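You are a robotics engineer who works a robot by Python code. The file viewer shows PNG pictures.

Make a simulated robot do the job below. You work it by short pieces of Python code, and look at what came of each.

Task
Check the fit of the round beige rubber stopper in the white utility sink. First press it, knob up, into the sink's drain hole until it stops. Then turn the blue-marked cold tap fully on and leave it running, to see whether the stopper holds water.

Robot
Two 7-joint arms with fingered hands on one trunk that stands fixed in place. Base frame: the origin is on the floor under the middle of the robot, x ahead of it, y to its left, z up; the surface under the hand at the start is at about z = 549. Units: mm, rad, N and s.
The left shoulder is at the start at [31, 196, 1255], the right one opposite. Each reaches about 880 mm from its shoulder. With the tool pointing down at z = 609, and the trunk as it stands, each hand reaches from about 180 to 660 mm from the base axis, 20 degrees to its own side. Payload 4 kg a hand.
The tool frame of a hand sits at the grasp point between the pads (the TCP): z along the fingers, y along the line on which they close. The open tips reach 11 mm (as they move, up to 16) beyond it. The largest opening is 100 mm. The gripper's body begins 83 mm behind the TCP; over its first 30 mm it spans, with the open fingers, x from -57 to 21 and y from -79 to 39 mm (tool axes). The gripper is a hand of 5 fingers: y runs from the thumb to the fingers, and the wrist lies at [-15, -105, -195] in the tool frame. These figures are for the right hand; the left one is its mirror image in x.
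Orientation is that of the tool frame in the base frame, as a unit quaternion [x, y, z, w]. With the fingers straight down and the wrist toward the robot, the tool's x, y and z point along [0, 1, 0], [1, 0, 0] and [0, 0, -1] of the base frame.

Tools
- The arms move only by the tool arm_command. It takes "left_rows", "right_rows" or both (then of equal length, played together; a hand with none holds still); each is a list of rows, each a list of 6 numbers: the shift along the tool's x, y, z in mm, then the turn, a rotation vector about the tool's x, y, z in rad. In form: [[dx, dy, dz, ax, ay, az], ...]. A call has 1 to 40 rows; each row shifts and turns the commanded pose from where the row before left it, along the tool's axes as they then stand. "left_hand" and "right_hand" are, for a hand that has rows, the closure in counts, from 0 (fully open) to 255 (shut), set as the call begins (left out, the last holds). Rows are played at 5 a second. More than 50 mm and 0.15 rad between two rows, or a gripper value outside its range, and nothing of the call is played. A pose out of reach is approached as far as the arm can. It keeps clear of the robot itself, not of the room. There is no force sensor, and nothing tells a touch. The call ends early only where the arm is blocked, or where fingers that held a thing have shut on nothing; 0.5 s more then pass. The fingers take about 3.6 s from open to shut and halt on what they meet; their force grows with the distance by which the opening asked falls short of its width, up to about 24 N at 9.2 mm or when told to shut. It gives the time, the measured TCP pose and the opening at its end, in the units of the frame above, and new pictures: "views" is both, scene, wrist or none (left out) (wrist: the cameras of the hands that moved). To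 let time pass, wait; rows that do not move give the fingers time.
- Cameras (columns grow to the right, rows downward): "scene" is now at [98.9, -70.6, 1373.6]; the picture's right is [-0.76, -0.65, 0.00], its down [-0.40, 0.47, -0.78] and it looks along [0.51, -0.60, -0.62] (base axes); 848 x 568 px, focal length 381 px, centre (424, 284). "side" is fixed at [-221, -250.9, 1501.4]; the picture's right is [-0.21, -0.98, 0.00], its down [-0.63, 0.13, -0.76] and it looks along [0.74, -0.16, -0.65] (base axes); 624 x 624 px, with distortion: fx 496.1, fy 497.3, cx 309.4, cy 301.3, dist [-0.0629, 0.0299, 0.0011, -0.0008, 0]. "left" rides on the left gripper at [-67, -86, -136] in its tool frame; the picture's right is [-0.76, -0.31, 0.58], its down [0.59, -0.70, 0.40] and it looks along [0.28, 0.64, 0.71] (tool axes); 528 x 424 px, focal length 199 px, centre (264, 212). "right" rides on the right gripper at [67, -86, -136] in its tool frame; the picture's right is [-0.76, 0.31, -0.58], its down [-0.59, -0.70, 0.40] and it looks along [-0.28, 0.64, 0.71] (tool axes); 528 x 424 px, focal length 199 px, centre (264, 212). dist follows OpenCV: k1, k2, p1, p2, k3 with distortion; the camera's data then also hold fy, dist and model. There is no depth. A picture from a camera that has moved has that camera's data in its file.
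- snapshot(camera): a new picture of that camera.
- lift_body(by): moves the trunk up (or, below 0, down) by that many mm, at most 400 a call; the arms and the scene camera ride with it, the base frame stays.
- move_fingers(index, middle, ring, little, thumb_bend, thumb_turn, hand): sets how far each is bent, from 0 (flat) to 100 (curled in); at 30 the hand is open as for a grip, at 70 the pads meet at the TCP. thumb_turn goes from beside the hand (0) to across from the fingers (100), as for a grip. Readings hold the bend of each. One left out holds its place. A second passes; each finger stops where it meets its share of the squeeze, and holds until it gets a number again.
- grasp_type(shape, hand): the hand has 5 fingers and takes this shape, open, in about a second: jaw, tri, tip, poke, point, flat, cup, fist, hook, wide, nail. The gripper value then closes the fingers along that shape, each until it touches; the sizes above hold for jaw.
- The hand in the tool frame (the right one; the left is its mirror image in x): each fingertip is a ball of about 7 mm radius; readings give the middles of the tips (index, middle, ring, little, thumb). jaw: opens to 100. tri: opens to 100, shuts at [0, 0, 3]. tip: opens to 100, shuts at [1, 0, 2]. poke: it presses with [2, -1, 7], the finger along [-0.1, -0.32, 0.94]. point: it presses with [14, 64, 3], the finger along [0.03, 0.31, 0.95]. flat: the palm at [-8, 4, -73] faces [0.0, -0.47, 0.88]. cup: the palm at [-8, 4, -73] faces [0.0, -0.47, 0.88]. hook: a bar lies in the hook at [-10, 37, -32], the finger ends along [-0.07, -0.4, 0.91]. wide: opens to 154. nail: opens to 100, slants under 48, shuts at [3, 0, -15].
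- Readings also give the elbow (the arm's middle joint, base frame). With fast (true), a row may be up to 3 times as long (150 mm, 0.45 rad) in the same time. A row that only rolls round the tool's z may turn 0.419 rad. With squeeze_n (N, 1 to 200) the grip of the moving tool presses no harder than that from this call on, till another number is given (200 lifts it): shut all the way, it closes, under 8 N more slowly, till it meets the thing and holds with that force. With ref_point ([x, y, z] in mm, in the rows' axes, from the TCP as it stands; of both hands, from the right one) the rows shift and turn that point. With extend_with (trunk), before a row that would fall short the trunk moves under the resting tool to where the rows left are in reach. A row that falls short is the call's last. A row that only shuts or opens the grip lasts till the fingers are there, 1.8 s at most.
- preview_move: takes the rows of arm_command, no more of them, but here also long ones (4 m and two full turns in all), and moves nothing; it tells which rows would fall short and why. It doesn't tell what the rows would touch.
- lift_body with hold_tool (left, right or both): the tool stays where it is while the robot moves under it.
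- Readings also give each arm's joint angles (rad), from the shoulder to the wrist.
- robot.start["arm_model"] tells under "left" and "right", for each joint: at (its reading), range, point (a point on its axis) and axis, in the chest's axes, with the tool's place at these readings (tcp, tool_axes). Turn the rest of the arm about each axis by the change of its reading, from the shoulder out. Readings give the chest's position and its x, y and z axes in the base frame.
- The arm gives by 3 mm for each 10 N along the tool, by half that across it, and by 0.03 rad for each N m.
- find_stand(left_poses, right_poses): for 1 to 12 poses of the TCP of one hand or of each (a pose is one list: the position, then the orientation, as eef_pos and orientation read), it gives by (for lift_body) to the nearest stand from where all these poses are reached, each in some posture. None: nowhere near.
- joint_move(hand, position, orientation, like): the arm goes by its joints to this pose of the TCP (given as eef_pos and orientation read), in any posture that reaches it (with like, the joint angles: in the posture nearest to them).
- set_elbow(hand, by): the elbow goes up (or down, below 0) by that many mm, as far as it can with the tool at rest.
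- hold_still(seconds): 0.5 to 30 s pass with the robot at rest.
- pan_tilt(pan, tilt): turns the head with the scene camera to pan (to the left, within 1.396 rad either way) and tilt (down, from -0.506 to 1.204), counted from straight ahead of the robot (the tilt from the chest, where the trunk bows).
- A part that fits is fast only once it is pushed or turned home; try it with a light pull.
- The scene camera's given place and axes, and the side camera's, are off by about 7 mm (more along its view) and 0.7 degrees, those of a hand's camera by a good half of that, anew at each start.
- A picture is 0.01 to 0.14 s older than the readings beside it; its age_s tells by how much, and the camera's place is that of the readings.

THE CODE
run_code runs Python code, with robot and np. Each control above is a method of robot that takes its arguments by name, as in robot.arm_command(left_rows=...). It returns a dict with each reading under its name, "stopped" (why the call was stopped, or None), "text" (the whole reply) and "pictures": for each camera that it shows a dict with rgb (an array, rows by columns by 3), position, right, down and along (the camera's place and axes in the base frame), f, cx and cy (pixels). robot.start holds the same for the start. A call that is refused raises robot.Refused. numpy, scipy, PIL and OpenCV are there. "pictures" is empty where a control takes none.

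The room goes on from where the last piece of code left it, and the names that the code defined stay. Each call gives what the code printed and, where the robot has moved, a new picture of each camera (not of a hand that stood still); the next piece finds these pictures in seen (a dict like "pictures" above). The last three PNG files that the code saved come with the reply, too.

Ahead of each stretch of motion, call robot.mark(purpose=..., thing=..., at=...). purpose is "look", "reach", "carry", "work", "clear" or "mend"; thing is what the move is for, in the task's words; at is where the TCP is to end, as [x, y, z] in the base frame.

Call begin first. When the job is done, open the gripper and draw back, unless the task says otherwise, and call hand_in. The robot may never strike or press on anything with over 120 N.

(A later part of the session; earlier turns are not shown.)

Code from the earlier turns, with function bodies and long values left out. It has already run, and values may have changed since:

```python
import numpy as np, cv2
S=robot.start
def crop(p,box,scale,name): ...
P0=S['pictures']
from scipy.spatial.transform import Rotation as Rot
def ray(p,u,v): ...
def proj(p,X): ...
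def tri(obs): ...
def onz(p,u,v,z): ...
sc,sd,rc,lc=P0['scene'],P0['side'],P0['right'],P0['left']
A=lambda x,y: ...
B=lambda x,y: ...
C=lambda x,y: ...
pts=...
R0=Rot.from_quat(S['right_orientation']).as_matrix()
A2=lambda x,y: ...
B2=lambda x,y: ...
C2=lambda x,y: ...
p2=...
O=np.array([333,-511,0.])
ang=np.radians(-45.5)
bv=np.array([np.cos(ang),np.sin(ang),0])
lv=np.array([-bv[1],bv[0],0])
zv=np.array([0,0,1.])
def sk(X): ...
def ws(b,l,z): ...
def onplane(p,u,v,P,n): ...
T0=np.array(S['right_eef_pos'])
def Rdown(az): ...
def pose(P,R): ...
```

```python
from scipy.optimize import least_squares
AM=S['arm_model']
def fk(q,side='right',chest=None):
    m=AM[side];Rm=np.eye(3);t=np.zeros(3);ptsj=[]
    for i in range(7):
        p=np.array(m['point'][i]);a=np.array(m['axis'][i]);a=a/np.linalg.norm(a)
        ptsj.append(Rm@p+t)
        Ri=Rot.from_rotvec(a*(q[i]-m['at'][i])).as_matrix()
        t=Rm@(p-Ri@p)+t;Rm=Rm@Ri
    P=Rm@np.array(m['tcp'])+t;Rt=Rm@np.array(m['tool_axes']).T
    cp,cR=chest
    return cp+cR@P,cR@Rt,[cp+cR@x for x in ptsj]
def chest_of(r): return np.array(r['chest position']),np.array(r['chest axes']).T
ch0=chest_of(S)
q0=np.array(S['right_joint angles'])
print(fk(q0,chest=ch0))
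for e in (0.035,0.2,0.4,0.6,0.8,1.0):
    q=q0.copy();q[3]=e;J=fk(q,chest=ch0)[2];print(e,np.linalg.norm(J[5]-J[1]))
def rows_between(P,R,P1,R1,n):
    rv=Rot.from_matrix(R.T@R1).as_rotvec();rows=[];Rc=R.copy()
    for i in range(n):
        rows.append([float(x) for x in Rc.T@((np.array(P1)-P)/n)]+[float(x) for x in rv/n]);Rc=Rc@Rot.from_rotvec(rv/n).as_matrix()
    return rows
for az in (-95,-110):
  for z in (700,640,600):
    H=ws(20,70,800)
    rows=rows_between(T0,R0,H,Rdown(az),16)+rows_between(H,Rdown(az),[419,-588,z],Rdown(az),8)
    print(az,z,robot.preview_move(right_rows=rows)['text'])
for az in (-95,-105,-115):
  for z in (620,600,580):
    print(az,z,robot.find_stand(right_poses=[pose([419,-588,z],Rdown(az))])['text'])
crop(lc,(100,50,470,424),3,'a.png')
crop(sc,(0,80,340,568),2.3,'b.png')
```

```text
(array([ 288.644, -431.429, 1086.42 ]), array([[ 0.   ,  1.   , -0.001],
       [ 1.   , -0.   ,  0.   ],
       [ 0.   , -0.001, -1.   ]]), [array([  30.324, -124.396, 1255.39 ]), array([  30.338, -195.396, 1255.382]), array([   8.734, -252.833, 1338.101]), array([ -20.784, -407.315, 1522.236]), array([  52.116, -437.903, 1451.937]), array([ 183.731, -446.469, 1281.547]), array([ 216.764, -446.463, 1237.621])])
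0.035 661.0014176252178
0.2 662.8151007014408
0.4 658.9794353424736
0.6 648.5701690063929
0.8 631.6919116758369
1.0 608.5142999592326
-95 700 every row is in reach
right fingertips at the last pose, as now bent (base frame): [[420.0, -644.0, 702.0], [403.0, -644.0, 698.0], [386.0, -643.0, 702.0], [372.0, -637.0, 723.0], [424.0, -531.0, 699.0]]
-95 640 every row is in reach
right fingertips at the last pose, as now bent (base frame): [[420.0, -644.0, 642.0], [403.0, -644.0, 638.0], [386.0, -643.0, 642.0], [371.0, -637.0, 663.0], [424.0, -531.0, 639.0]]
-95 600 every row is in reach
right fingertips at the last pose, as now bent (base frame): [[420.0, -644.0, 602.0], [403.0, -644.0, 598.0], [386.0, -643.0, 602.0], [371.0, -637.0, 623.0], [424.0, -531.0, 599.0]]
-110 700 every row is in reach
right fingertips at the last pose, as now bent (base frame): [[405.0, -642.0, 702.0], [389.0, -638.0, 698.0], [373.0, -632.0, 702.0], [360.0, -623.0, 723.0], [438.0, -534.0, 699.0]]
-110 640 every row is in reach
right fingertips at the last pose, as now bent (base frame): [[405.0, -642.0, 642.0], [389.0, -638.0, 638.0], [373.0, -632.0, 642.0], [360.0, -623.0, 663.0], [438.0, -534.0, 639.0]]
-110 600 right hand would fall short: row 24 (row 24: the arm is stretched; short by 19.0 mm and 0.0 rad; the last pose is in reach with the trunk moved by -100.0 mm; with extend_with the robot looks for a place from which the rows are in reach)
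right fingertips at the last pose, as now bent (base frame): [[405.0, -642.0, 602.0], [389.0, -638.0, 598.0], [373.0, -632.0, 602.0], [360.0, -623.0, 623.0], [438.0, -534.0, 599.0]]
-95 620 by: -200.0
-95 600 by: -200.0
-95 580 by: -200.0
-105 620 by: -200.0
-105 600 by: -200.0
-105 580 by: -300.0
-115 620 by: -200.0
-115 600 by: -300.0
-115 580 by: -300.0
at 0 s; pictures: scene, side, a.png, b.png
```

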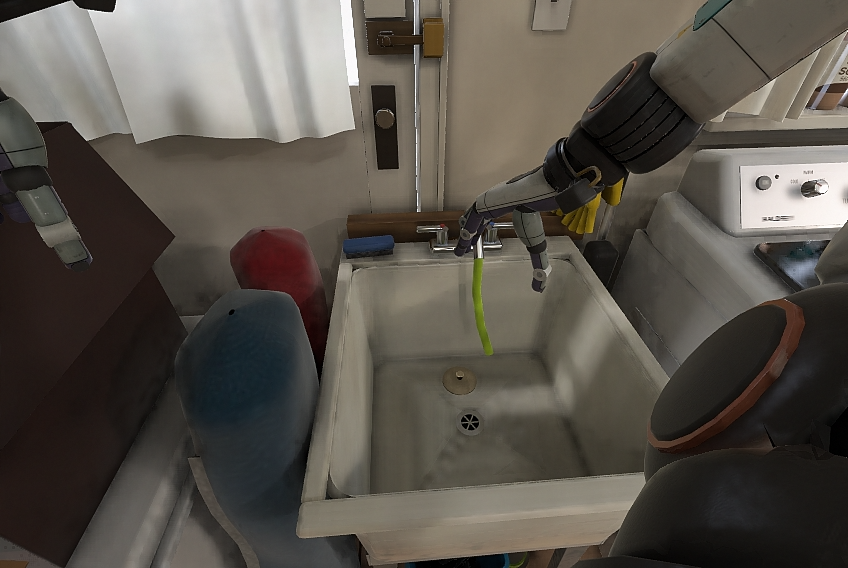

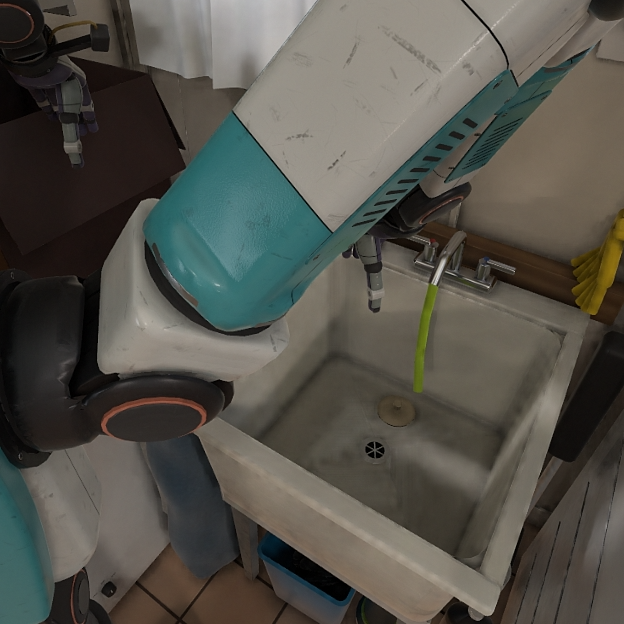

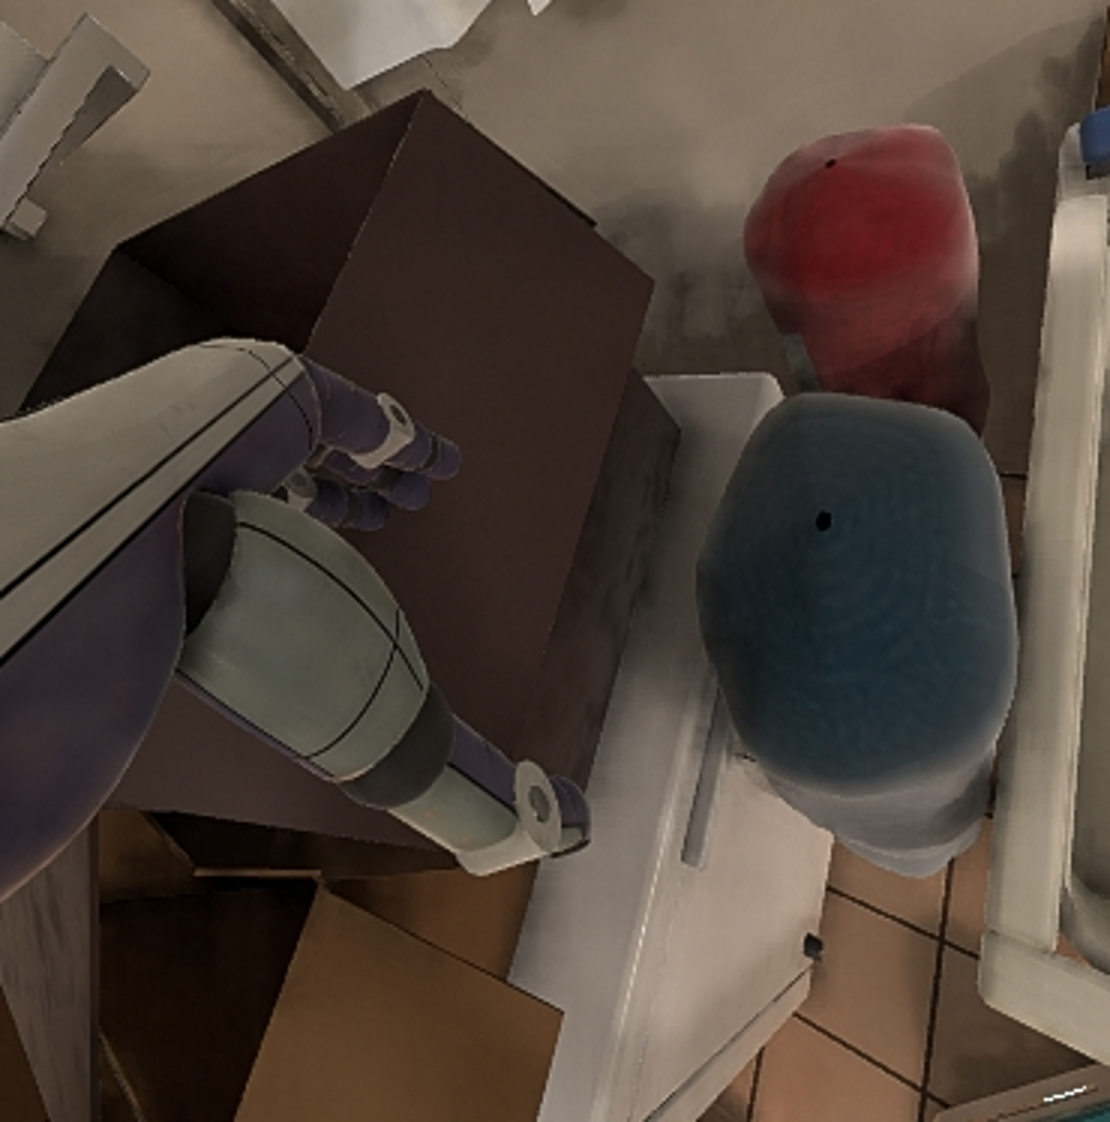

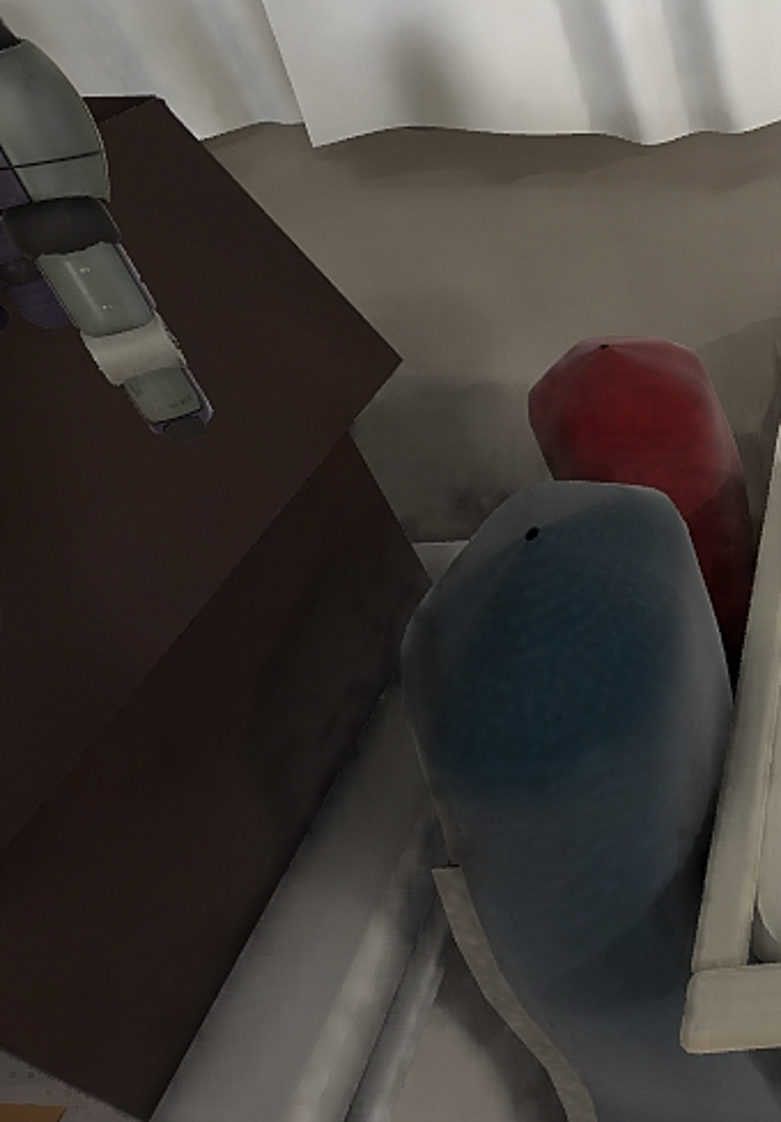

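```python
robot.mark(purpose='reach',thing='rubber stopper',at=[419,-588,600])
r=robot.lift_body(by=-100,hold_tool='left')
print(r['text'])
last=r
```

```text
clock: 2.2
left_eef_pos: [488.3, -80.3, 1224.5]
left_orientation: [0.707, 0.708, -0.001, 0.0]
left_grip_width: 99.8
left_shape: jaw
left_bend: [30.0, 30.0, 30.0, 30.0, 30.0, 98.0]
left_fingertips: [[-6.2, 55.3, 0.0], [10.7, 57.7, 3.6], [28.3, 57.2, 0.2], [43.0, 53.2, -20.6], [-0.2, -57.8, 3.5]]
left_joint angles: [1.915, 0.113, -1.063, 1.609, 1.164, -2.012, 1.302]
left_elbow: [373.8, 208.9, 1260.0]
right_eef_pos: [290.0, -431.8, 986.6]
right_orientation: [0.707, 0.707, 0.0, 0.0]
right_grip_width: 99.8
right_shape: jaw
right_bend: [30.0, 30.0, 30.0, 30.0, 30.0, 98.0]
right_fingertips: [[6.1, 54.7, -0.2], [-10.6, 57.1, 4.0], [-27.7, 57.3, 0.4], [-43.0, 53.1, -20.4], [-0.3, -58.3, 3.7]]
right_joint angles: [0.401, 2.56, -1.002, 2.429, -0.169, 0.056, 2.208]
right_elbow: [-22.2, -404.6, 1418.1]
trunk travel left (down, up): [-353.0, 394.0]
chest position: [24.8, 0.2, 1155.9]
chest axes: [[0.9964, 0.0002, -0.0848], [-0.0002, 1.0, 0.0002], [0.0848, -0.0002, 0.9964]]
head pan, tilt: [-0.867, 0.67]
at 2 s; pictures: scene, right, side
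```

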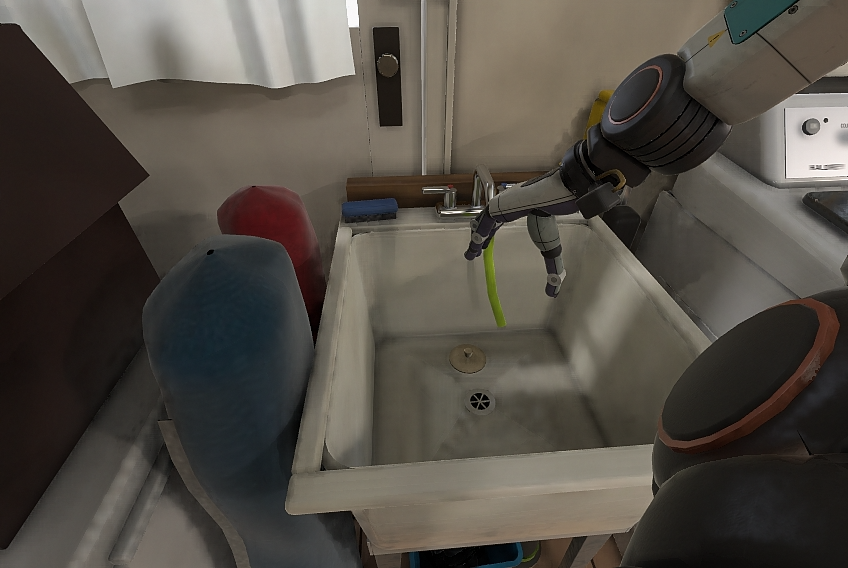

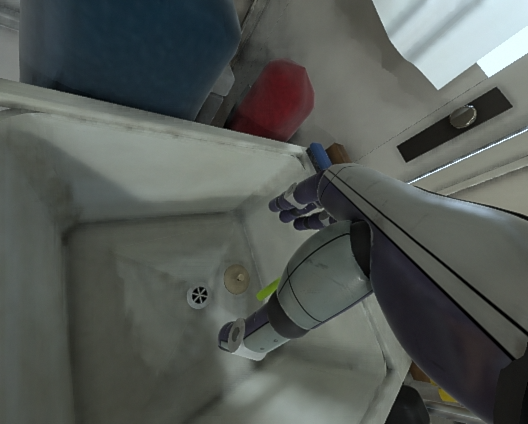

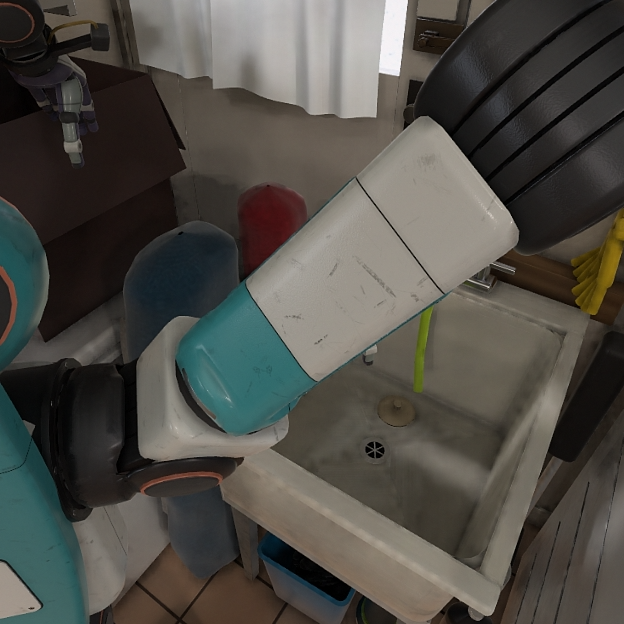

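```python
P1=dict(seen)
crop(P1['scene'],(440,310,520,425),10,'a.png')
crop(P1['right'],(175,250,285,320),10,'b.png')
Pc=np.array(last['right_eef_pos']);Rc=Rdown(0)
H=ws(35,70,735)
for az in (-110,-118):
  for z in (600,570):
    rows=rows_between(Pc,Rc,H,Rdown(az),15)+rows_between(H,Rdown(az),[419,-588,z],Rdown(az),8)+rows_between(np.array([419,-588,z]),Rdown(az),[333,-511,z-20],Rdown(az),6)
    print(az,z,robot.preview_move(right_rows=rows)['text'])
def ik_path(q,poses,chest,side='right'):
    out=[];rg=np.array(AM[side]['range'])
    for P,R in poses:
        qp=np.clip(q,rg[:,0]+1e-4,rg[:,1]-1e-4)
        def f(x):
            p,r_,_=fk(x,side,chest);return np.r_[(p-P),300*Rot.from_matrix(r_.T@R).as_rotvec(),3*(x-qp)]
        q=least_squares(f,qp,bounds=(rg[:,0],rg[:,1])).x;out.append(q)
    return out
def interp(P,R,P1,R1,n):
    rv=Rot.from_matrix(R.T@R1).as_rotvec()
    return [(P+(np.array(P1)-P)*(i+1)/n,R@Rot.from_rotvec(rv*(i+1)/n).as_matrix()) for i in range(n)]
ch=chest_of(last)
ps=interp(Pc,Rc,H,Rdown(-112),15)+interp(H,Rdown(-112),np.array([419,-588,595]),Rdown(-112),4)
for q in ik_path(np.array(last['right_joint angles']),ps,ch):
    p,_,J=fk(q,chest=ch);print(q,sk(p).round(),sk(J[3]).round(),sk(J[5]).round())
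```

```text
-110 600 right hand would fall short: row 17, 18, 19, 20, 21, 22, 23, 27, 28, 29 (row 17: joint 1 at its end (1 is at the shoulder); short by 23.0 mm and 0.0 rad; another posture of the arm reaches the last pose; with extend_with the robot looks for a place from which the rows are in reach)
right fingertips at the last pose, as now bent (base frame): [[318.0, -565.0, 579.0], [302.0, -561.0, 575.0], [286.0, -555.0, 579.0], [273.0, -546.0, 600.0], [351.0, -457.0, 576.0]]
-110 570 right hand would fall short: row 16, 17, 18, 19, 20, 21, 22, 23, 26, 27, 28, 29 (row 16: joint 1, 2 at its end (1 is at the shoulder); short by 5.0 mm and 0.0 rad; another posture of the arm reaches the last pose; with extend_with the robot looks for a place from which the rows are in reach)
right fingertips at the last pose, as now bent (base frame): [[318.0, -565.0, 550.0], [302.0, -561.0, 546.0], [286.0, -555.0, 550.0], [273.0, -546.0, 571.0], [351.0, -457.0, 547.0]]
-118 600 right hand would fall short: row 16, 17, 18, 19, 20, 21, 22, 23, 27, 28, 29 (row 16: joint 1, 2 at its end (1 is at the shoulder); short by 8.0 mm and 0.0 rad; another posture of the arm reaches the last pose; with extend_with the robot looks for a place from which the rows are in reach)
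right fingertips at the last pose, as now bent (base frame): [[311.0, -563.0, 579.0], [295.0, -556.0, 575.0], [280.0, -548.0, 579.0], [269.0, -538.0, 600.0], [359.0, -460.0, 576.0]]
-118 570 right hand would fall short: row 16, 17, 18, 19, 20, 21, 22, 23, 26, 27, 28, 29 (row 16: joint 1, 2 at its end (1 is at the shoulder); short by 12.0 mm and 0.0 rad; another posture of the arm reaches the last pose; with extend_with the robot looks for a place from which the rows are in reach)
right fingertips at the last pose, as now bent (base frame): [[311.0, -563.0, 550.0], [295.0, -556.0, 546.0], [280.0, -548.0, 550.0], [268.0, -538.0, 571.0], [359.0, -460.0, 547.0]]
[ 0.299  2.539 -0.965  2.448 -0.099 -0.098  2.265] [-79.  28. 970.] [-302. -164. 1421.] [-152.  -49. 1165.]
[ 0.198  2.515 -0.917  2.462 -0.017 -0.242  2.32 ] [-70.  31. 953.] [-278. -148. 1419.] [-153.  -36. 1148.]
[ 0.094  2.485 -0.853  2.466  0.078 -0.376  2.373] [-62.  34. 936.] [-252. -132. 1413.] [-153.  -21. 1131.]
[-0.01   2.453 -0.776  2.459  0.183 -0.498  2.426] [-54.  37. 920.] [-228. -117. 1403.] [-151.   -6. 1114.]
[-0.116  2.42  -0.687  2.441  0.293 -0.608  2.478] [-46.  40. 903.] [-205. -103. 1390.] [-148.   10. 1098.]
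[-0.223  2.389 -0.59   2.411  0.407 -0.703  2.529] [-38.  43. 886.] [-183.  -89. 1375.] [-143.   27. 1081.]
[-0.331  2.362 -0.487  2.369  0.522 -0.785  2.58 ] [-30.  46. 869.] [-164.  -76. 1358.] [-136.   43. 1064.]
[-0.441  2.342 -0.384  2.316  0.635 -0.85   2.632] [-22.  49. 852.] [-148.  -63. 1340.] [-127.   60. 1047.]
[-0.552  2.333 -0.283  2.252  0.749 -0.899  2.682] [-14.  52. 836.] [-133.  -48. 1323.] [-117.   77. 1031.]
[-0.661  2.333 -0.189  2.179  0.863 -0.933  2.73 ] [ -6.  55. 819.] [-121.  -33. 1305.] [-105.   93. 1014.]
[-0.764  2.341 -0.104  2.096  0.98  -0.954  2.77 ] [  3.  58. 802.] [-111.  -18. 1288.] [-91. 109. 997.]
[-0.862  2.353 -0.028  2.004  1.101 -0.968  2.799] [ 11.  61. 785.] [-103.   -3. 1271.] [-75. 123. 980.]
[-0.956  2.366  0.042  1.904  1.224 -0.979  2.816] [ 19.  64. 769.] [ -97.   10. 1253.] [-58. 137. 964.]
[-1.048  2.379  0.108  1.796  1.348 -0.992  2.822] [ 27.  67. 752.] [ -92.   21. 1233.] [-40. 149. 947.]
[-1.138  2.39   0.172  1.678  1.471 -1.01   2.82 ] [ 35.  70. 735.] [ -88.   32. 1213.] [-21. 160. 930.]
[-1.152  2.482  0.001  1.632  1.554 -0.792  2.801] [ 50.  49. 720.] [ -91.   58. 1215.] [ -7. 134. 917.]
[-1.152  2.394 -0.     1.611  1.477 -0.757  2.78 ] [ 61.  27. 712.] [ -87.   28. 1208.] [  3. 103. 912.]
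[-1.152  2.311 -0.     1.588  1.406 -0.722  2.757] [ 70.   4. 705.] [ -86.    1. 1202.] [ 11.  73. 908.]
[-1.152  2.235 -0.     1.565  1.341 -0.688  2.734] [ 78. -17. 699.] [ -87.  -25. 1195.] [ 17.  45. 903.]
at 2 s; pictures: scene, side, a.png, b.png
```

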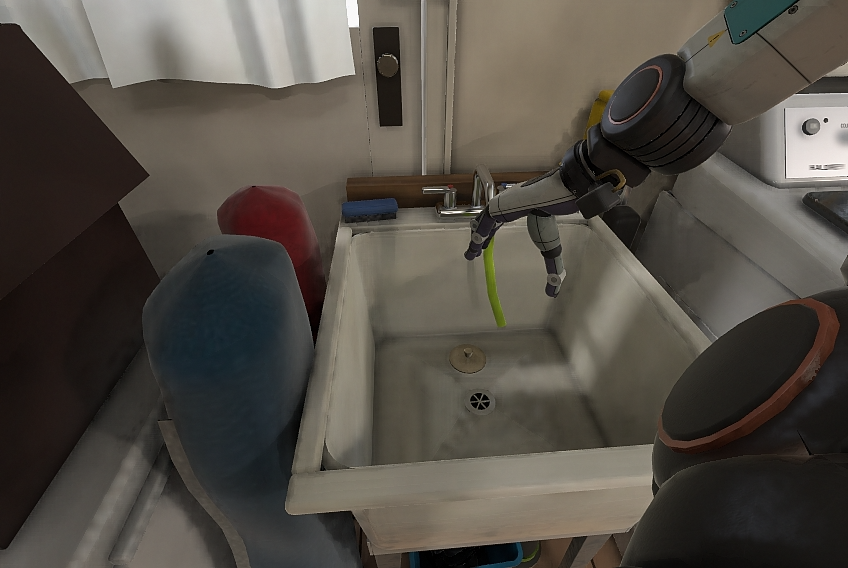

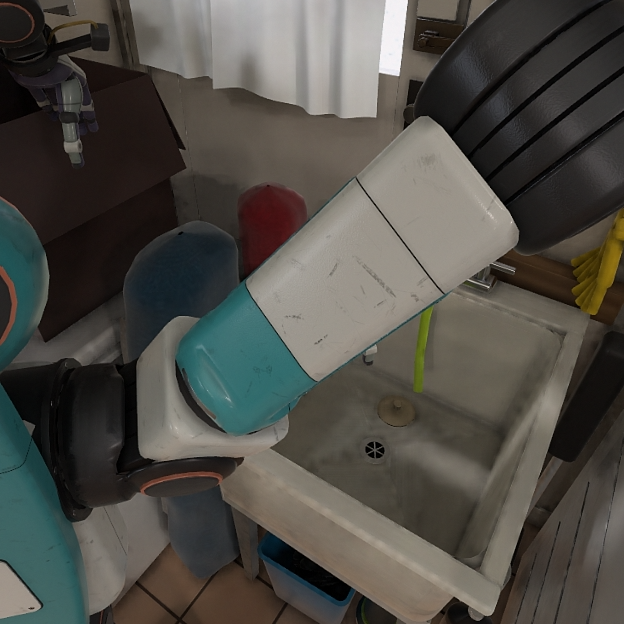

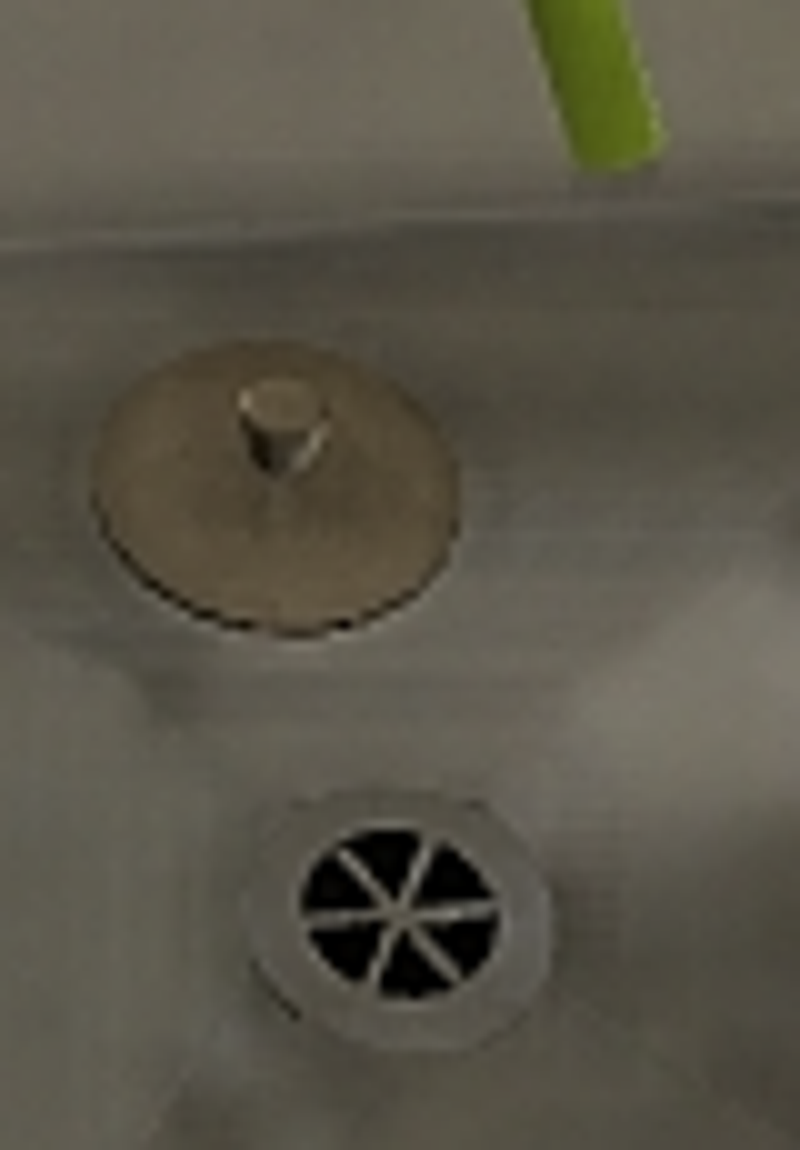

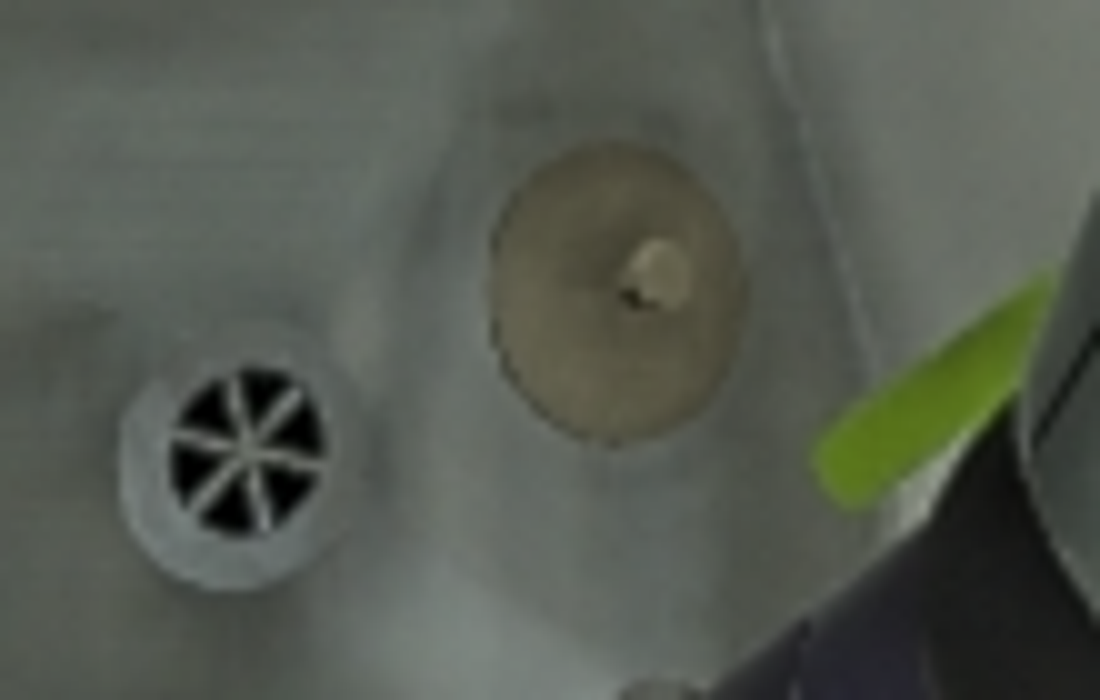

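```python
G=np.array([419,-588,595.])
for H,n in [(ws(20,70,800),16),(ws(20,70,800),26),(ws(-40,40,740),16),(ws(-60,20,700),20),(ws(35,70,735),26)]:
    az=-110
    rows=rows_between(Pc,Rc,H,Rdown(az),n)+rows_between(H,Rdown(az),G,Rdown(az),8)
    r=robot.preview_move(right_rows=rows);print(sk(H),n,r['text'][:200])
print(r.keys())
qc=np.array(last['right_joint angles'])
def ik(P,R,qs,chest,w=3,side='right',fix=None):
    rg=np.array(AM[side]['range']);qp=np.clip(qs,rg[:,0]+1e-4,rg[:,1]-1e-4)
    def f(x):
        p,r_,_=fk(x,side,chest);e=np.r_[(p-P),300*Rot.from_matrix(r_.T@R).as_rotvec(),w*(x-qp)]
        return e if fix is None else np.r_[e,300*(x[fix[0]]-fix[1])]
    s=least_squares(f,qp,bounds=(rg[:,0],rg[:,1]));return s.x,np.linalg.norm(s.fun[:6])
for nm,T in (('G',G),('H',ws(20,70,770))):
  for q3 in (-1.8,-1.5,-1.2,-0.9,-0.5):
    q,e=ik(T,Rdown(-112),np.array([0.4,1.0,q3,1.2,0.5,-0.8,2.2]),ch,w=0.5,fix=(2,q3))
    J=fk(q,chest=ch)[2];print(nm,q,round(e,1),'elbow',sk(J[3]).round())
    if nm=='H':
        print('   ',[tuple(sk(fk(qc+(q-qc)*t,chest=ch)[0]).round().astype(int).tolist()) for t in np.linspace(0,1,7)])
```

```text
[ 20.  70. 800.] 16 right hand would fall short: row 20, 21, 22, 23, 24 (row 20: joint 1 at its end (1 is at the shoulder); short by 27.0 mm and 0.0 rad; another posture of the arm reaches the last pose; with extend_with
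[ 20.  70. 800.] 26 right hand would fall short: row 30, 31, 32, 33, 34 (row 30: joint 1 at its end (1 is at the shoulder); short by 26.0 mm and 0.0 rad; another posture of the arm reaches the last pose; with extend_with
[-40.  40. 740.] 16 right hand would fall short: row 4 (row 4: joint 4 at its end (1 is at the shoulder); short by 8.0 mm and 0.07 rad; another posture of the arm reaches the last pose; with extend_with the robot looks f
[-60.  20. 700.] 20 right hand would fall short: row 4, 5, 7 (row 4: joint 4 at its end (1 is at the shoulder); short by 5.0 mm and 0.035 rad; another posture of the arm reaches the last pose; with extend_with the robot 
[ 35.  70. 735.] 26 right hand would fall short: row 27, 28, 29, 30, 31, 32, 33, 34 (row 27: joint 1, 2 at its end (1 is at the shoulder); short by 4.0 mm and 0.0 rad; another posture of the arm reaches the last pose; wi
dict_keys(['stopped', 'text', 'right hand would fall short', 'right fingertips at the last pose, as now bent (base frame)', 'pictures'])
G [ 1.031  0.943 -1.8    0.96   1.039 -1.136  2.363] 0.0 elbow [-116.  -40. 1017.]
G [ 0.881  0.95  -1.5    0.96   0.887 -1.214  2.305] 0.0 elbow [-127.  -53.  999.]
G [ 0.733  0.931 -1.2    0.96   0.733 -1.284  2.235] 0.0 elbow [-140.  -62.  980.]
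G [ 0.598  0.883 -0.9    0.96   0.565 -1.346  2.149] 0.0 elbow [-156.  -66.  958.]
G [ 0.459  0.77  -0.5    0.96   0.301 -1.413  2.003] 0.0 elbow [-181.  -61.  926.]
H [ 1.378  1.245 -1.8    1.799  1.022 -1.675  2.631] 0.0 elbow [-110. -113. 1110.]
    [(-88, 23, 986), (-8, 14, 976), (48, -7, 935), (73, -14, 872), (69, 2, 809), (47, 34, 770), (20, 70, 770)]
H [ 1.133  1.251 -1.5    1.799  0.955 -1.745  2.585] 0.0 elbow [-118. -121. 1088.]
    [(-88, 23, 986), (-4, 23, 980), (58, 5, 949), (89, -7, 895), (88, 1, 833), (61, 29, 786), (20, 70, 770)]
H [ 0.89   1.233 -1.2    1.799  0.881 -1.813  2.531] 0.0 elbow [-126. -128. 1065.]
    [(-88, 23, 986), (-1, 33, 982), (65, 23, 960), (102, 10, 914), (104, 11, 855), (73, 32, 801), (20, 70, 770)]
H [ 0.657  1.186 -0.9    1.799  0.788 -1.889  2.46 ] 0.0 elbow [-138. -132. 1038.]
    [(-88, 23, 986), (1, 46, 984), (71, 45, 969), (112, 35, 931), (117, 30, 874), (84, 41, 814), (20, 70, 770)]
H [ 0.388  1.049 -0.501  1.8    0.589 -2.007  2.299] 1.0 elbow [-164. -131.  987.]
    [(-88, 23, 986), (3, 66, 985), (76, 85, 979), (123, 81, 952), (132, 68, 899), (97, 60, 831), (20, 70, 770)]
at 2 s; pictures: scene, side
```

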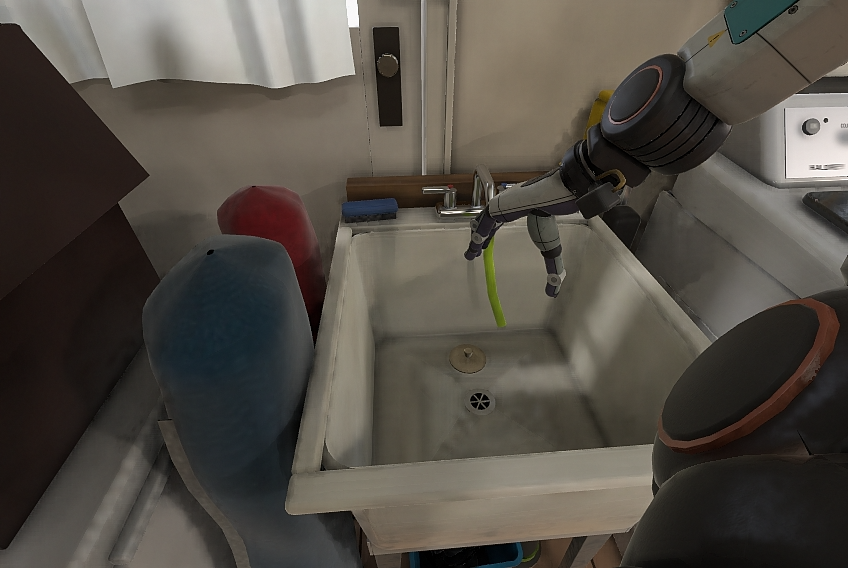

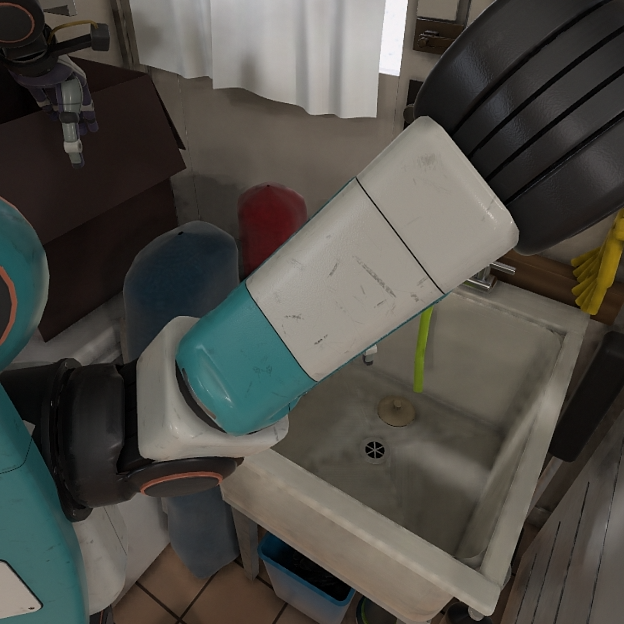

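```python
def seg(a,b,n): return [np.array(a,float)+(np.array(b,float)-a)*t for t in np.linspace(0,1,n)]
def hand_spheres(open_=100):
    Ls=[];w=open_/2+7
    for x in (9,-10,-28,-46):
        for p in seg([x,w,2],[x,w*0.5+25,-40],4)+seg([x,w*0.5+25,-40],[x,25,-80],4): Ls.append((p,11))
        for p in seg([x,22,-80],[x*0.7-5,-55,-135],6): Ls.append((p,17))
    for p in seg([0,-w,3],[0,-w*0.5-25,-45],4): Ls.append((p,12))
    for p in seg([0,-w*0.5-25,-55],[0,-35,-95],3): Ls.append((p,18))
    Ls+= [(np.array([-15,-70,-150.]),36),(np.array([-15,-105,-195.]),62),(np.array([70,-93,-144.]),27)]
    return Ls
hose=[(ws(*p),11) for p in seg([70,-44,731],[122,-16,835],8)+seg([122,-16,835],[139,-13,940],8)+seg([139,-13,940],[155,-12,995],4)+seg([155,-12,995],[272,-11,995],8)+seg([272,-11,995],[272,-11,890],6)]
def clear(P,R,obst=hose,hs=None):
    hs=hs or hand_spheres()
    Hh=np.array([P+R@p for p,_ in hs]);hr=np.array([r for _,r in hs])
    Ob=np.array([p for p,_ in obst]);orr=np.array([r for _,r in obst])
    d=np.linalg.norm(Hh[:,None]-Ob[None],axis=2)-hr[:,None]-orr[None]
    s=np.array([sk(x) for x in Hh]);f=np.clip((s[:,2]-580)/290,0,1)
    wall=np.minimum.reduce([183+42*f-s[:,0],s[:,0]+200+55*f,215+40*f-np.abs(s[:,1])])
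    up=np.maximum(s[:,2]-875,0);wall=np.hypot(np.maximum(wall,0),up)-hr
    return round(float(d.min())),round(float(wall.min()))
for Hs in [(-40,90,780),(-20,90,760),(0,100,750)]:
  for q3 in (-1.8,-2.1):
    q,e=ik(ws(*Hs),Rdown(-112),np.array([1.2,1.2,q3,1.7,1,-1.6,2.5]),ch,w=0.5,fix=(2,q3))
    print(Hs,q,round(e,1),[clear(*fk(qc+(q-qc)*t,chest=ch)[:2]) for t in np.linspace(0,1,9)])
for az in (-100,-110,-120,-130):
    print(az,[clear(np.array([419,-588,z]),Rdown(az),hs=hand_spheres(45)) for z in (590,600,620,640)])
```

```text
(-40, 90, 780) [ 1.375  1.23  -1.8    1.988  1.051 -1.776  2.81 ] 0.0 [(145, 155), (89, 180), (48, 160), (26, 132), (11, 119), (14, 127), (36, 137), (68, 87), (101, 44)]
(-40, 90, 780) [ 1.622  1.195 -2.1    1.988  1.116 -1.688  2.857] 0.0 [(145, 155), (90, 175), (57, 164), (36, 140), (26, 135), (35, 132), (60, 120), (84, 77), (101, 44)]
(-20, 90, 760) [ 1.342  1.202 -1.8    1.889  1.027 -1.718  2.764] 0.0 [(145, 155), (85, 183), (42, 154), (16, 122), (-1, 106), (-4, 111), (19, 131), (51, 81), (84, 32)]
(-20, 90, 760) [ 1.582  1.166 -2.1    1.889  1.1   -1.627  2.815] 0.0 [(145, 155), (86, 178), (52, 158), (26, 131), (11, 123), (18, 132), (42, 122), (68, 72), (84, 32)]
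(0, 100, 750) [ 1.338  1.155 -1.8    1.789  1.029 -1.685  2.72 ] 0.0 [(145, 155), (81, 186), (36, 147), (5, 111), (-14, 92), (-19, 94), (9, 112), (45, 72), (80, 19)]
(0, 100, 750) [ 1.568  1.116 -2.1    1.789  1.115 -1.587  2.774] 0.0 [(145, 155), (82, 180), (45, 151), (16, 121), (-2, 111), (6, 117), (31, 115), (60, 63), (80, 19)]
-100 [(24, 34), (17, 35), (3, 38), (-5, 41)]
-110 [(29, 37), (21, 39), (6, 41), (-7, 44)]
-120 [(32, 21), (24, 22), (8, 25), (-6, 28)]
-130 [(36, 2), (29, 4), (12, 7), (-1, 10)]
at 2 s; pictures: none, as the robot has not moved
```

```python
Hs=(-75,90,795);az=-105
q,e=ik(ws(*Hs),Rdown(az),np.array([1.2,1.2,-2,1.7,1,-1.6,2.5]),ch,w=0.5,fix=(2,-2.05))
cl=[clear(*fk(qc+(q-qc)*t,chest=ch)[:2]) for t in np.linspace(0,1,13)]
print(q,e,cl)
assert min(c[0] for c in cl)>35 and min(c[1] for c in cl)>35 and e<1
robot.mark(purpose='reach',thing='rubber stopper',at=[419,-588,600])
r=robot.grasp_type(shape='tri',hand='right')
pp=pose(ws(*Hs),Rdown(az))
r=robot.joint_move(hand='right',position=pp[:3],orientation=pp[3:],like=[float(x) for x in q])
print(r['text']);last=r
```

```text
[ 1.589  1.242 -2.05   2.16   1.041 -1.76   2.855] 0.0008561047122763098 [(145, 155), (112, 164), (84, 175), (67, 176), (58, 165), (53, 154), (53, 138), (58, 126), (71, 117), (88, 110), (104, 96), (118, 71), (129, 54)]
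clock: 6.3
left_eef_pos: [488.3, -80.0, 1224.1]
left_orientation: [0.707, 0.708, -0.001, 0.0]
left_grip_width: 99.8
left_shape: jaw
left_bend: [30.0, 30.0, 30.0, 30.0, 30.0, 98.0]
left_fingertips: [[-6.2, 55.3, 0.0], [10.7, 57.7, 3.6], [28.3, 57.2, 0.2], [43.0, 53.2, -20.6], [-0.2, -57.8, 3.5]]
left_joint angles: [1.915, 0.115, -1.063, 1.609, 1.164, -2.012, 1.302]
left_elbow: [373.8, 208.9, 1260.0]
right_eef_pos: [344.6, -395.6, 794.4]
right_orientation: [0.992, -0.13, -0.001, 0.0]
right_grip_width: 99.8
right_shape: tri
right_bend: [31.0, 30.0, 93.0, 96.0, 29.0, 98.0]
right_fingertips: [[7.5, 55.1, -0.6], [-8.7, 56.9, 4.3], [-24.7, -15.6, -41.0], [-33.3, -14.8, -49.2], [-0.3, -58.3, 3.7]]
right_joint angles: [1.513, 1.255, -1.962, 2.164, 1.025, -1.785, 2.84]
right_elbow: [178.0, -513.1, 1123.1]
trunk travel left (down, up): [-353.0, 394.0]
chest position: [24.8, 0.2, 1155.5]
chest axes: [[0.9964, 0.0001, -0.085], [-0.0001, 1.0, 0.0002], [0.085, -0.0001, 0.9964]]
head pan, tilt: [-0.867, 0.67]
at 6 s; pictures: scene, right, side
```

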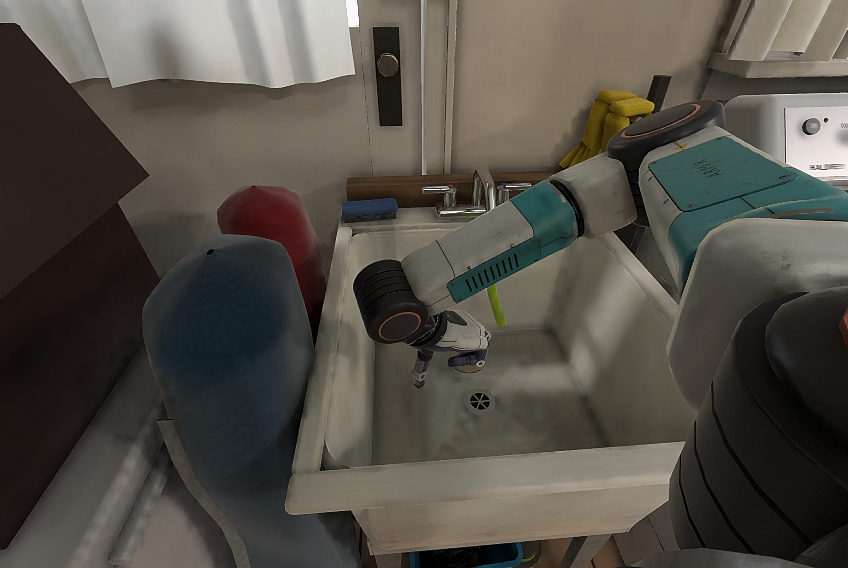

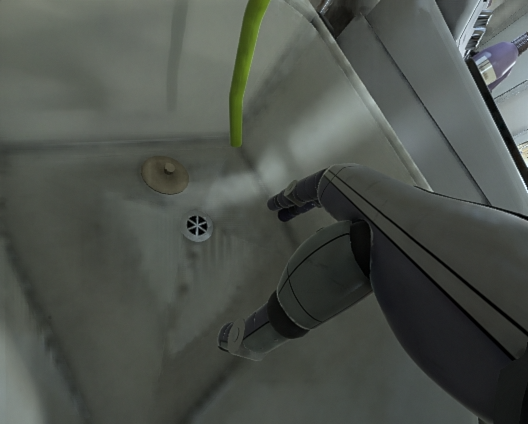

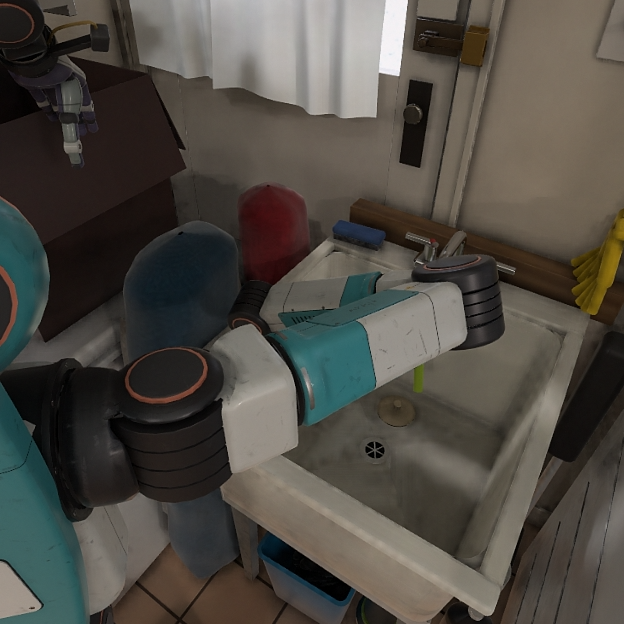

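```python
P2=dict(seen)
crop(P2['right'],(130,125,260,250),8,'a.png')
crop(P2['scene'],(410,155,550,230),9,'b.png')
D=lambda x,y:(P1['scene'],440+x/10,310+y/10)
E=lambda x,y:(P1['right'],175+x/10,250+y/10)
pts['drain']+=[D(399,912),E(248,450)]
pts['disc']+=[D(276,487),E(617,294)]
pts['knob']+=[D(283,403),E(662,273)]
pts['hoseend']+=[D(620,155),E(838,480)]
print({k:v for k,v in P2['right'].items() if k!='rgb'})
```

```text
{'position': array([ 431.3, -330.3,  929.4]), 'right': array([-0.809, -0.103,  0.578]), 'down': array([-0.39 ,  0.831, -0.398]), 'along': array([-0.439, -0.547, -0.713]), 'f': 199.4, 'cx': 264.0, 'cy': 212.0, 'age_s': 0.033}
at 6 s; pictures: a.png, b.png
```

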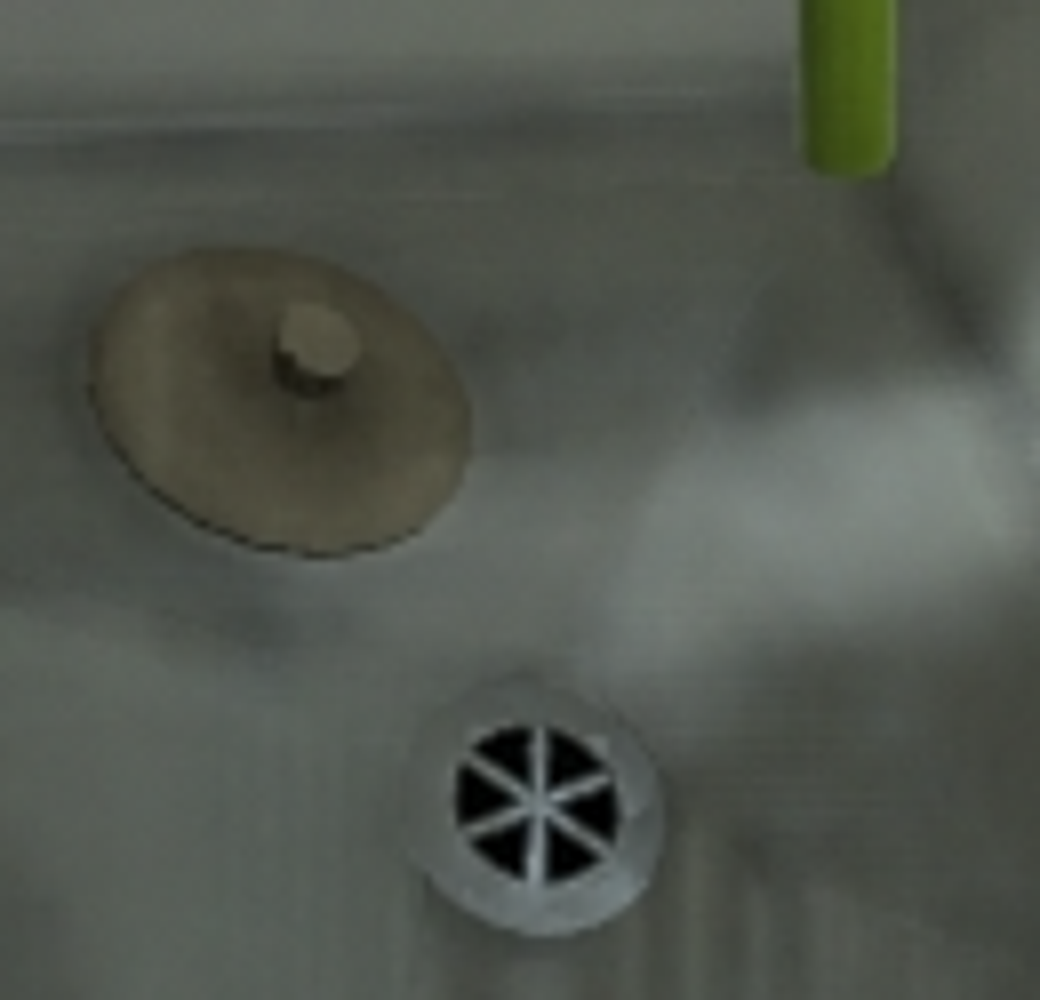

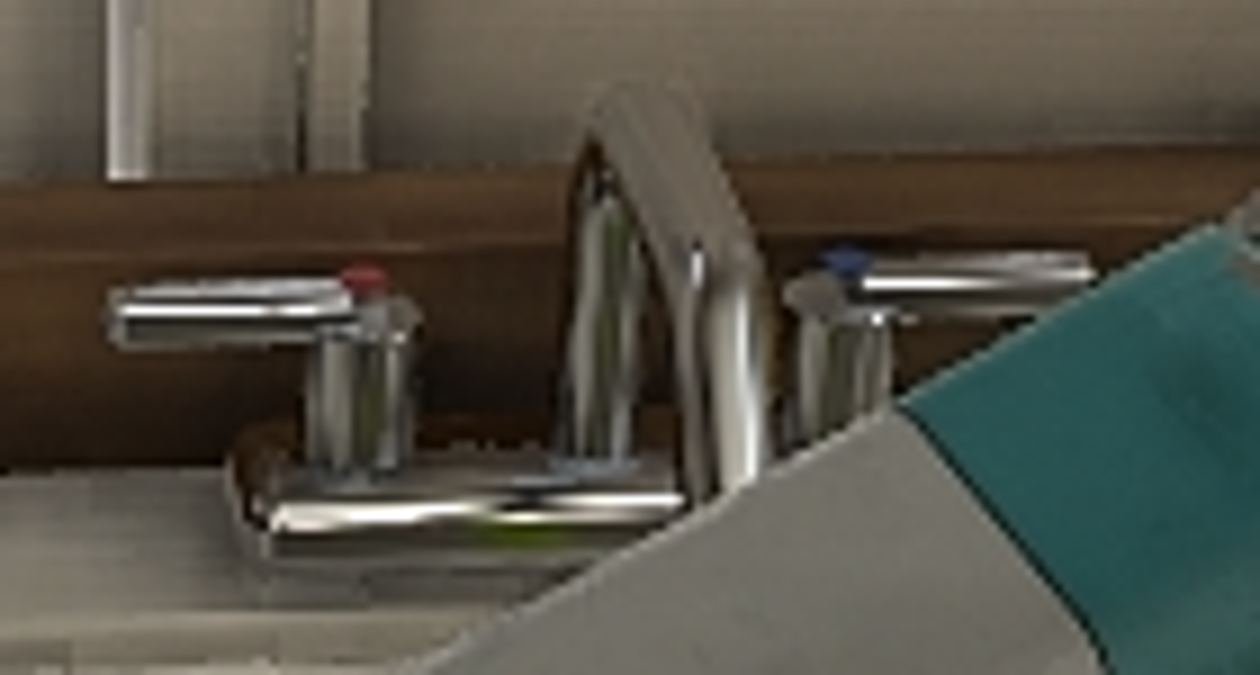

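```python
F=lambda x,y:(P2['right'],130+x/8,125+y/8)
Gs=lambda x,y:(P2['scene'],410+x/9,155+y/9)
pts['drain']+=[F(539,804)];pts['knob']+=[F(318,340)];pts['hoseend']+=[F(849,158)];pts['disc']+=[F(283,398)]
pts['blue']=[(sc,405+86.8,210+13.2),(sd,400+86.4,220+38.5),Gs(847,260)]
pts['red']=[(sc,405+37.6,210+15.2),(sd,400+33.0,220+20.3),Gs(364,277)]
pts['bluetip']=[(sd,400+114.8,220+51.3),Gs(1090,277)]
pts.pop('redtip',None)
pts['bagdot']=[(sc,231.3,312.2),(lc,374.7,223.7),(rc,163,28),(P2['scene'],210.5,252.5),(sd,181,234)]
def camid(p): return 'scene' if abs(p['f']-381.4)<1 else 'side' if p['f']>450 else ('left' if p is lc else 'right')
CN=['scene','side','right','left']
def corr(p,c):
    M=np.column_stack([p['right'],p['down'],p['along']]);M2=M@Rot.from_rotvec(c[3:]).as_matrix()
    q=dict(p);q['position']=p['position']+M@c[:3];q['right'],q['down'],q['along']=M2.T;return q
known=[]
def BA(pts,sig={},show=True):
    names=list(pts);X0=np.array([tri(pts[k])[0] for k in names])
    pr=np.array([[4,4,6,.007,.007,.007]]*2+[[2.3,2.3,3.3,.004,.004,.004]]*2)
    def f(x):
        c=x[:24].reshape(4,6);X=x[24:].reshape(-1,3);e=[(c/pr).ravel()]
        for k,Xk in zip(names,X):
            for p,u,v in pts[k]: e.append((proj(corr(p,c[CN.index(camid(p))]),Xk)-[u,v])/sig.get(k,0.4))
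        for Xk,(p,u,v),s in known: e.append((proj(corr(p,c[CN.index(camid(p))]),Xk)-[u,v])/s)
        return np.concatenate(e)
    s=least_squares(f,np.r_[np.zeros(24),X0.ravel()],x_scale=np.r_[pr.ravel(),np.ones(X0.size)])
    sd_=np.sqrt(np.diag(np.linalg.inv(s.jac.T@s.jac)))[24:].reshape(-1,3)
    c=s.x[:24].reshape(4,6);X=dict(zip(names,s.x[24:].reshape(-1,3)))
    if show:
        print(c,'cost',s.cost)
        for i,k in enumerate(names): print(k,X[k].round(1),sk(X[k]).round(1),sd_[i].round(1),[round(float(np.linalg.norm(proj(corr(p,c[CN.index(camid(p))]),X[k])-[u,v])),1) for p,u,v in pts[k]])
    return c,X
SIG={'disc':0.8,'hoseend':0.8,'bagdot':1.0,'bluetip':1,'hosetop':0.7}
CC,XX=BA(pts,SIG)
cal=lambda p:corr(p,CC[CN.index(camid(p))])
```

```text
[[-2.839 -0.751 -4.107 -0.003 -0.003  0.003]
 [-0.561  0.041 -4.314 -0.001  0.002 -0.004]
 [ 1.343 -1.054  7.349  0.005  0.007 -0.004]
 [ 1.887 -1.978 -1.961  0.002  0.002 -0.001]] cost 12.54178936769748
drain [ 346.4 -522.   549.9] [ 17.2   1.8 549.9] [0.9 1.2 4.1] [0.2, 0.1, 0.1, 0.1, 0.3, 0.1]
disc [ 438.4 -604.8  546.8] [140.8   9.5 546.8] [1.5 2.6 5.4] [0.2, 0.4, 0.7, 0.2, 0.4, 0.5]
knob [ 437.  -602.1  579.3] [137.9  10.4 579.3] [1.  1.9 4.4] [0.1, 0.2, 0.2, 0.5, 0.2, 0.2]
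hoseend [ 363.  -603.5  711.1] [ 87.  -43.4 711.1] [1.3 1.9 3.4] [0.7, 0.3, 0.2, 0.1, 0.4, 0.2]
hosetop [ 431.1 -626.8  930.7] [151.4 -11.2 930.7] [3.4 3.5 4.3] [0.0, 0.0]
blue [ 487.  -763.5  933.2] [288.  -67.1 933.2] [3.1 3.5 3.6] [0.1, 0.0, 0.1]
red [ 570.  -683.8  932.4] [289.4  47.9 932.4] [3.3 3.3 3.6] [0.1, 0.0, 0.0]
bluetip [ 443.3 -803.6  927.7] [ 286.  -126.4  927.7] [4.5 5.5 4.7] [0.0, 0.0]
bagdot [ 534.4 -183.1 1035.1] [ -92.7  373.5 1035.1] [2.6 1.6 3. ] [0.4, 0.8, 1.0, 0.2, 0.4]
at 6 s; pictures: none, as the robot has not moved
```

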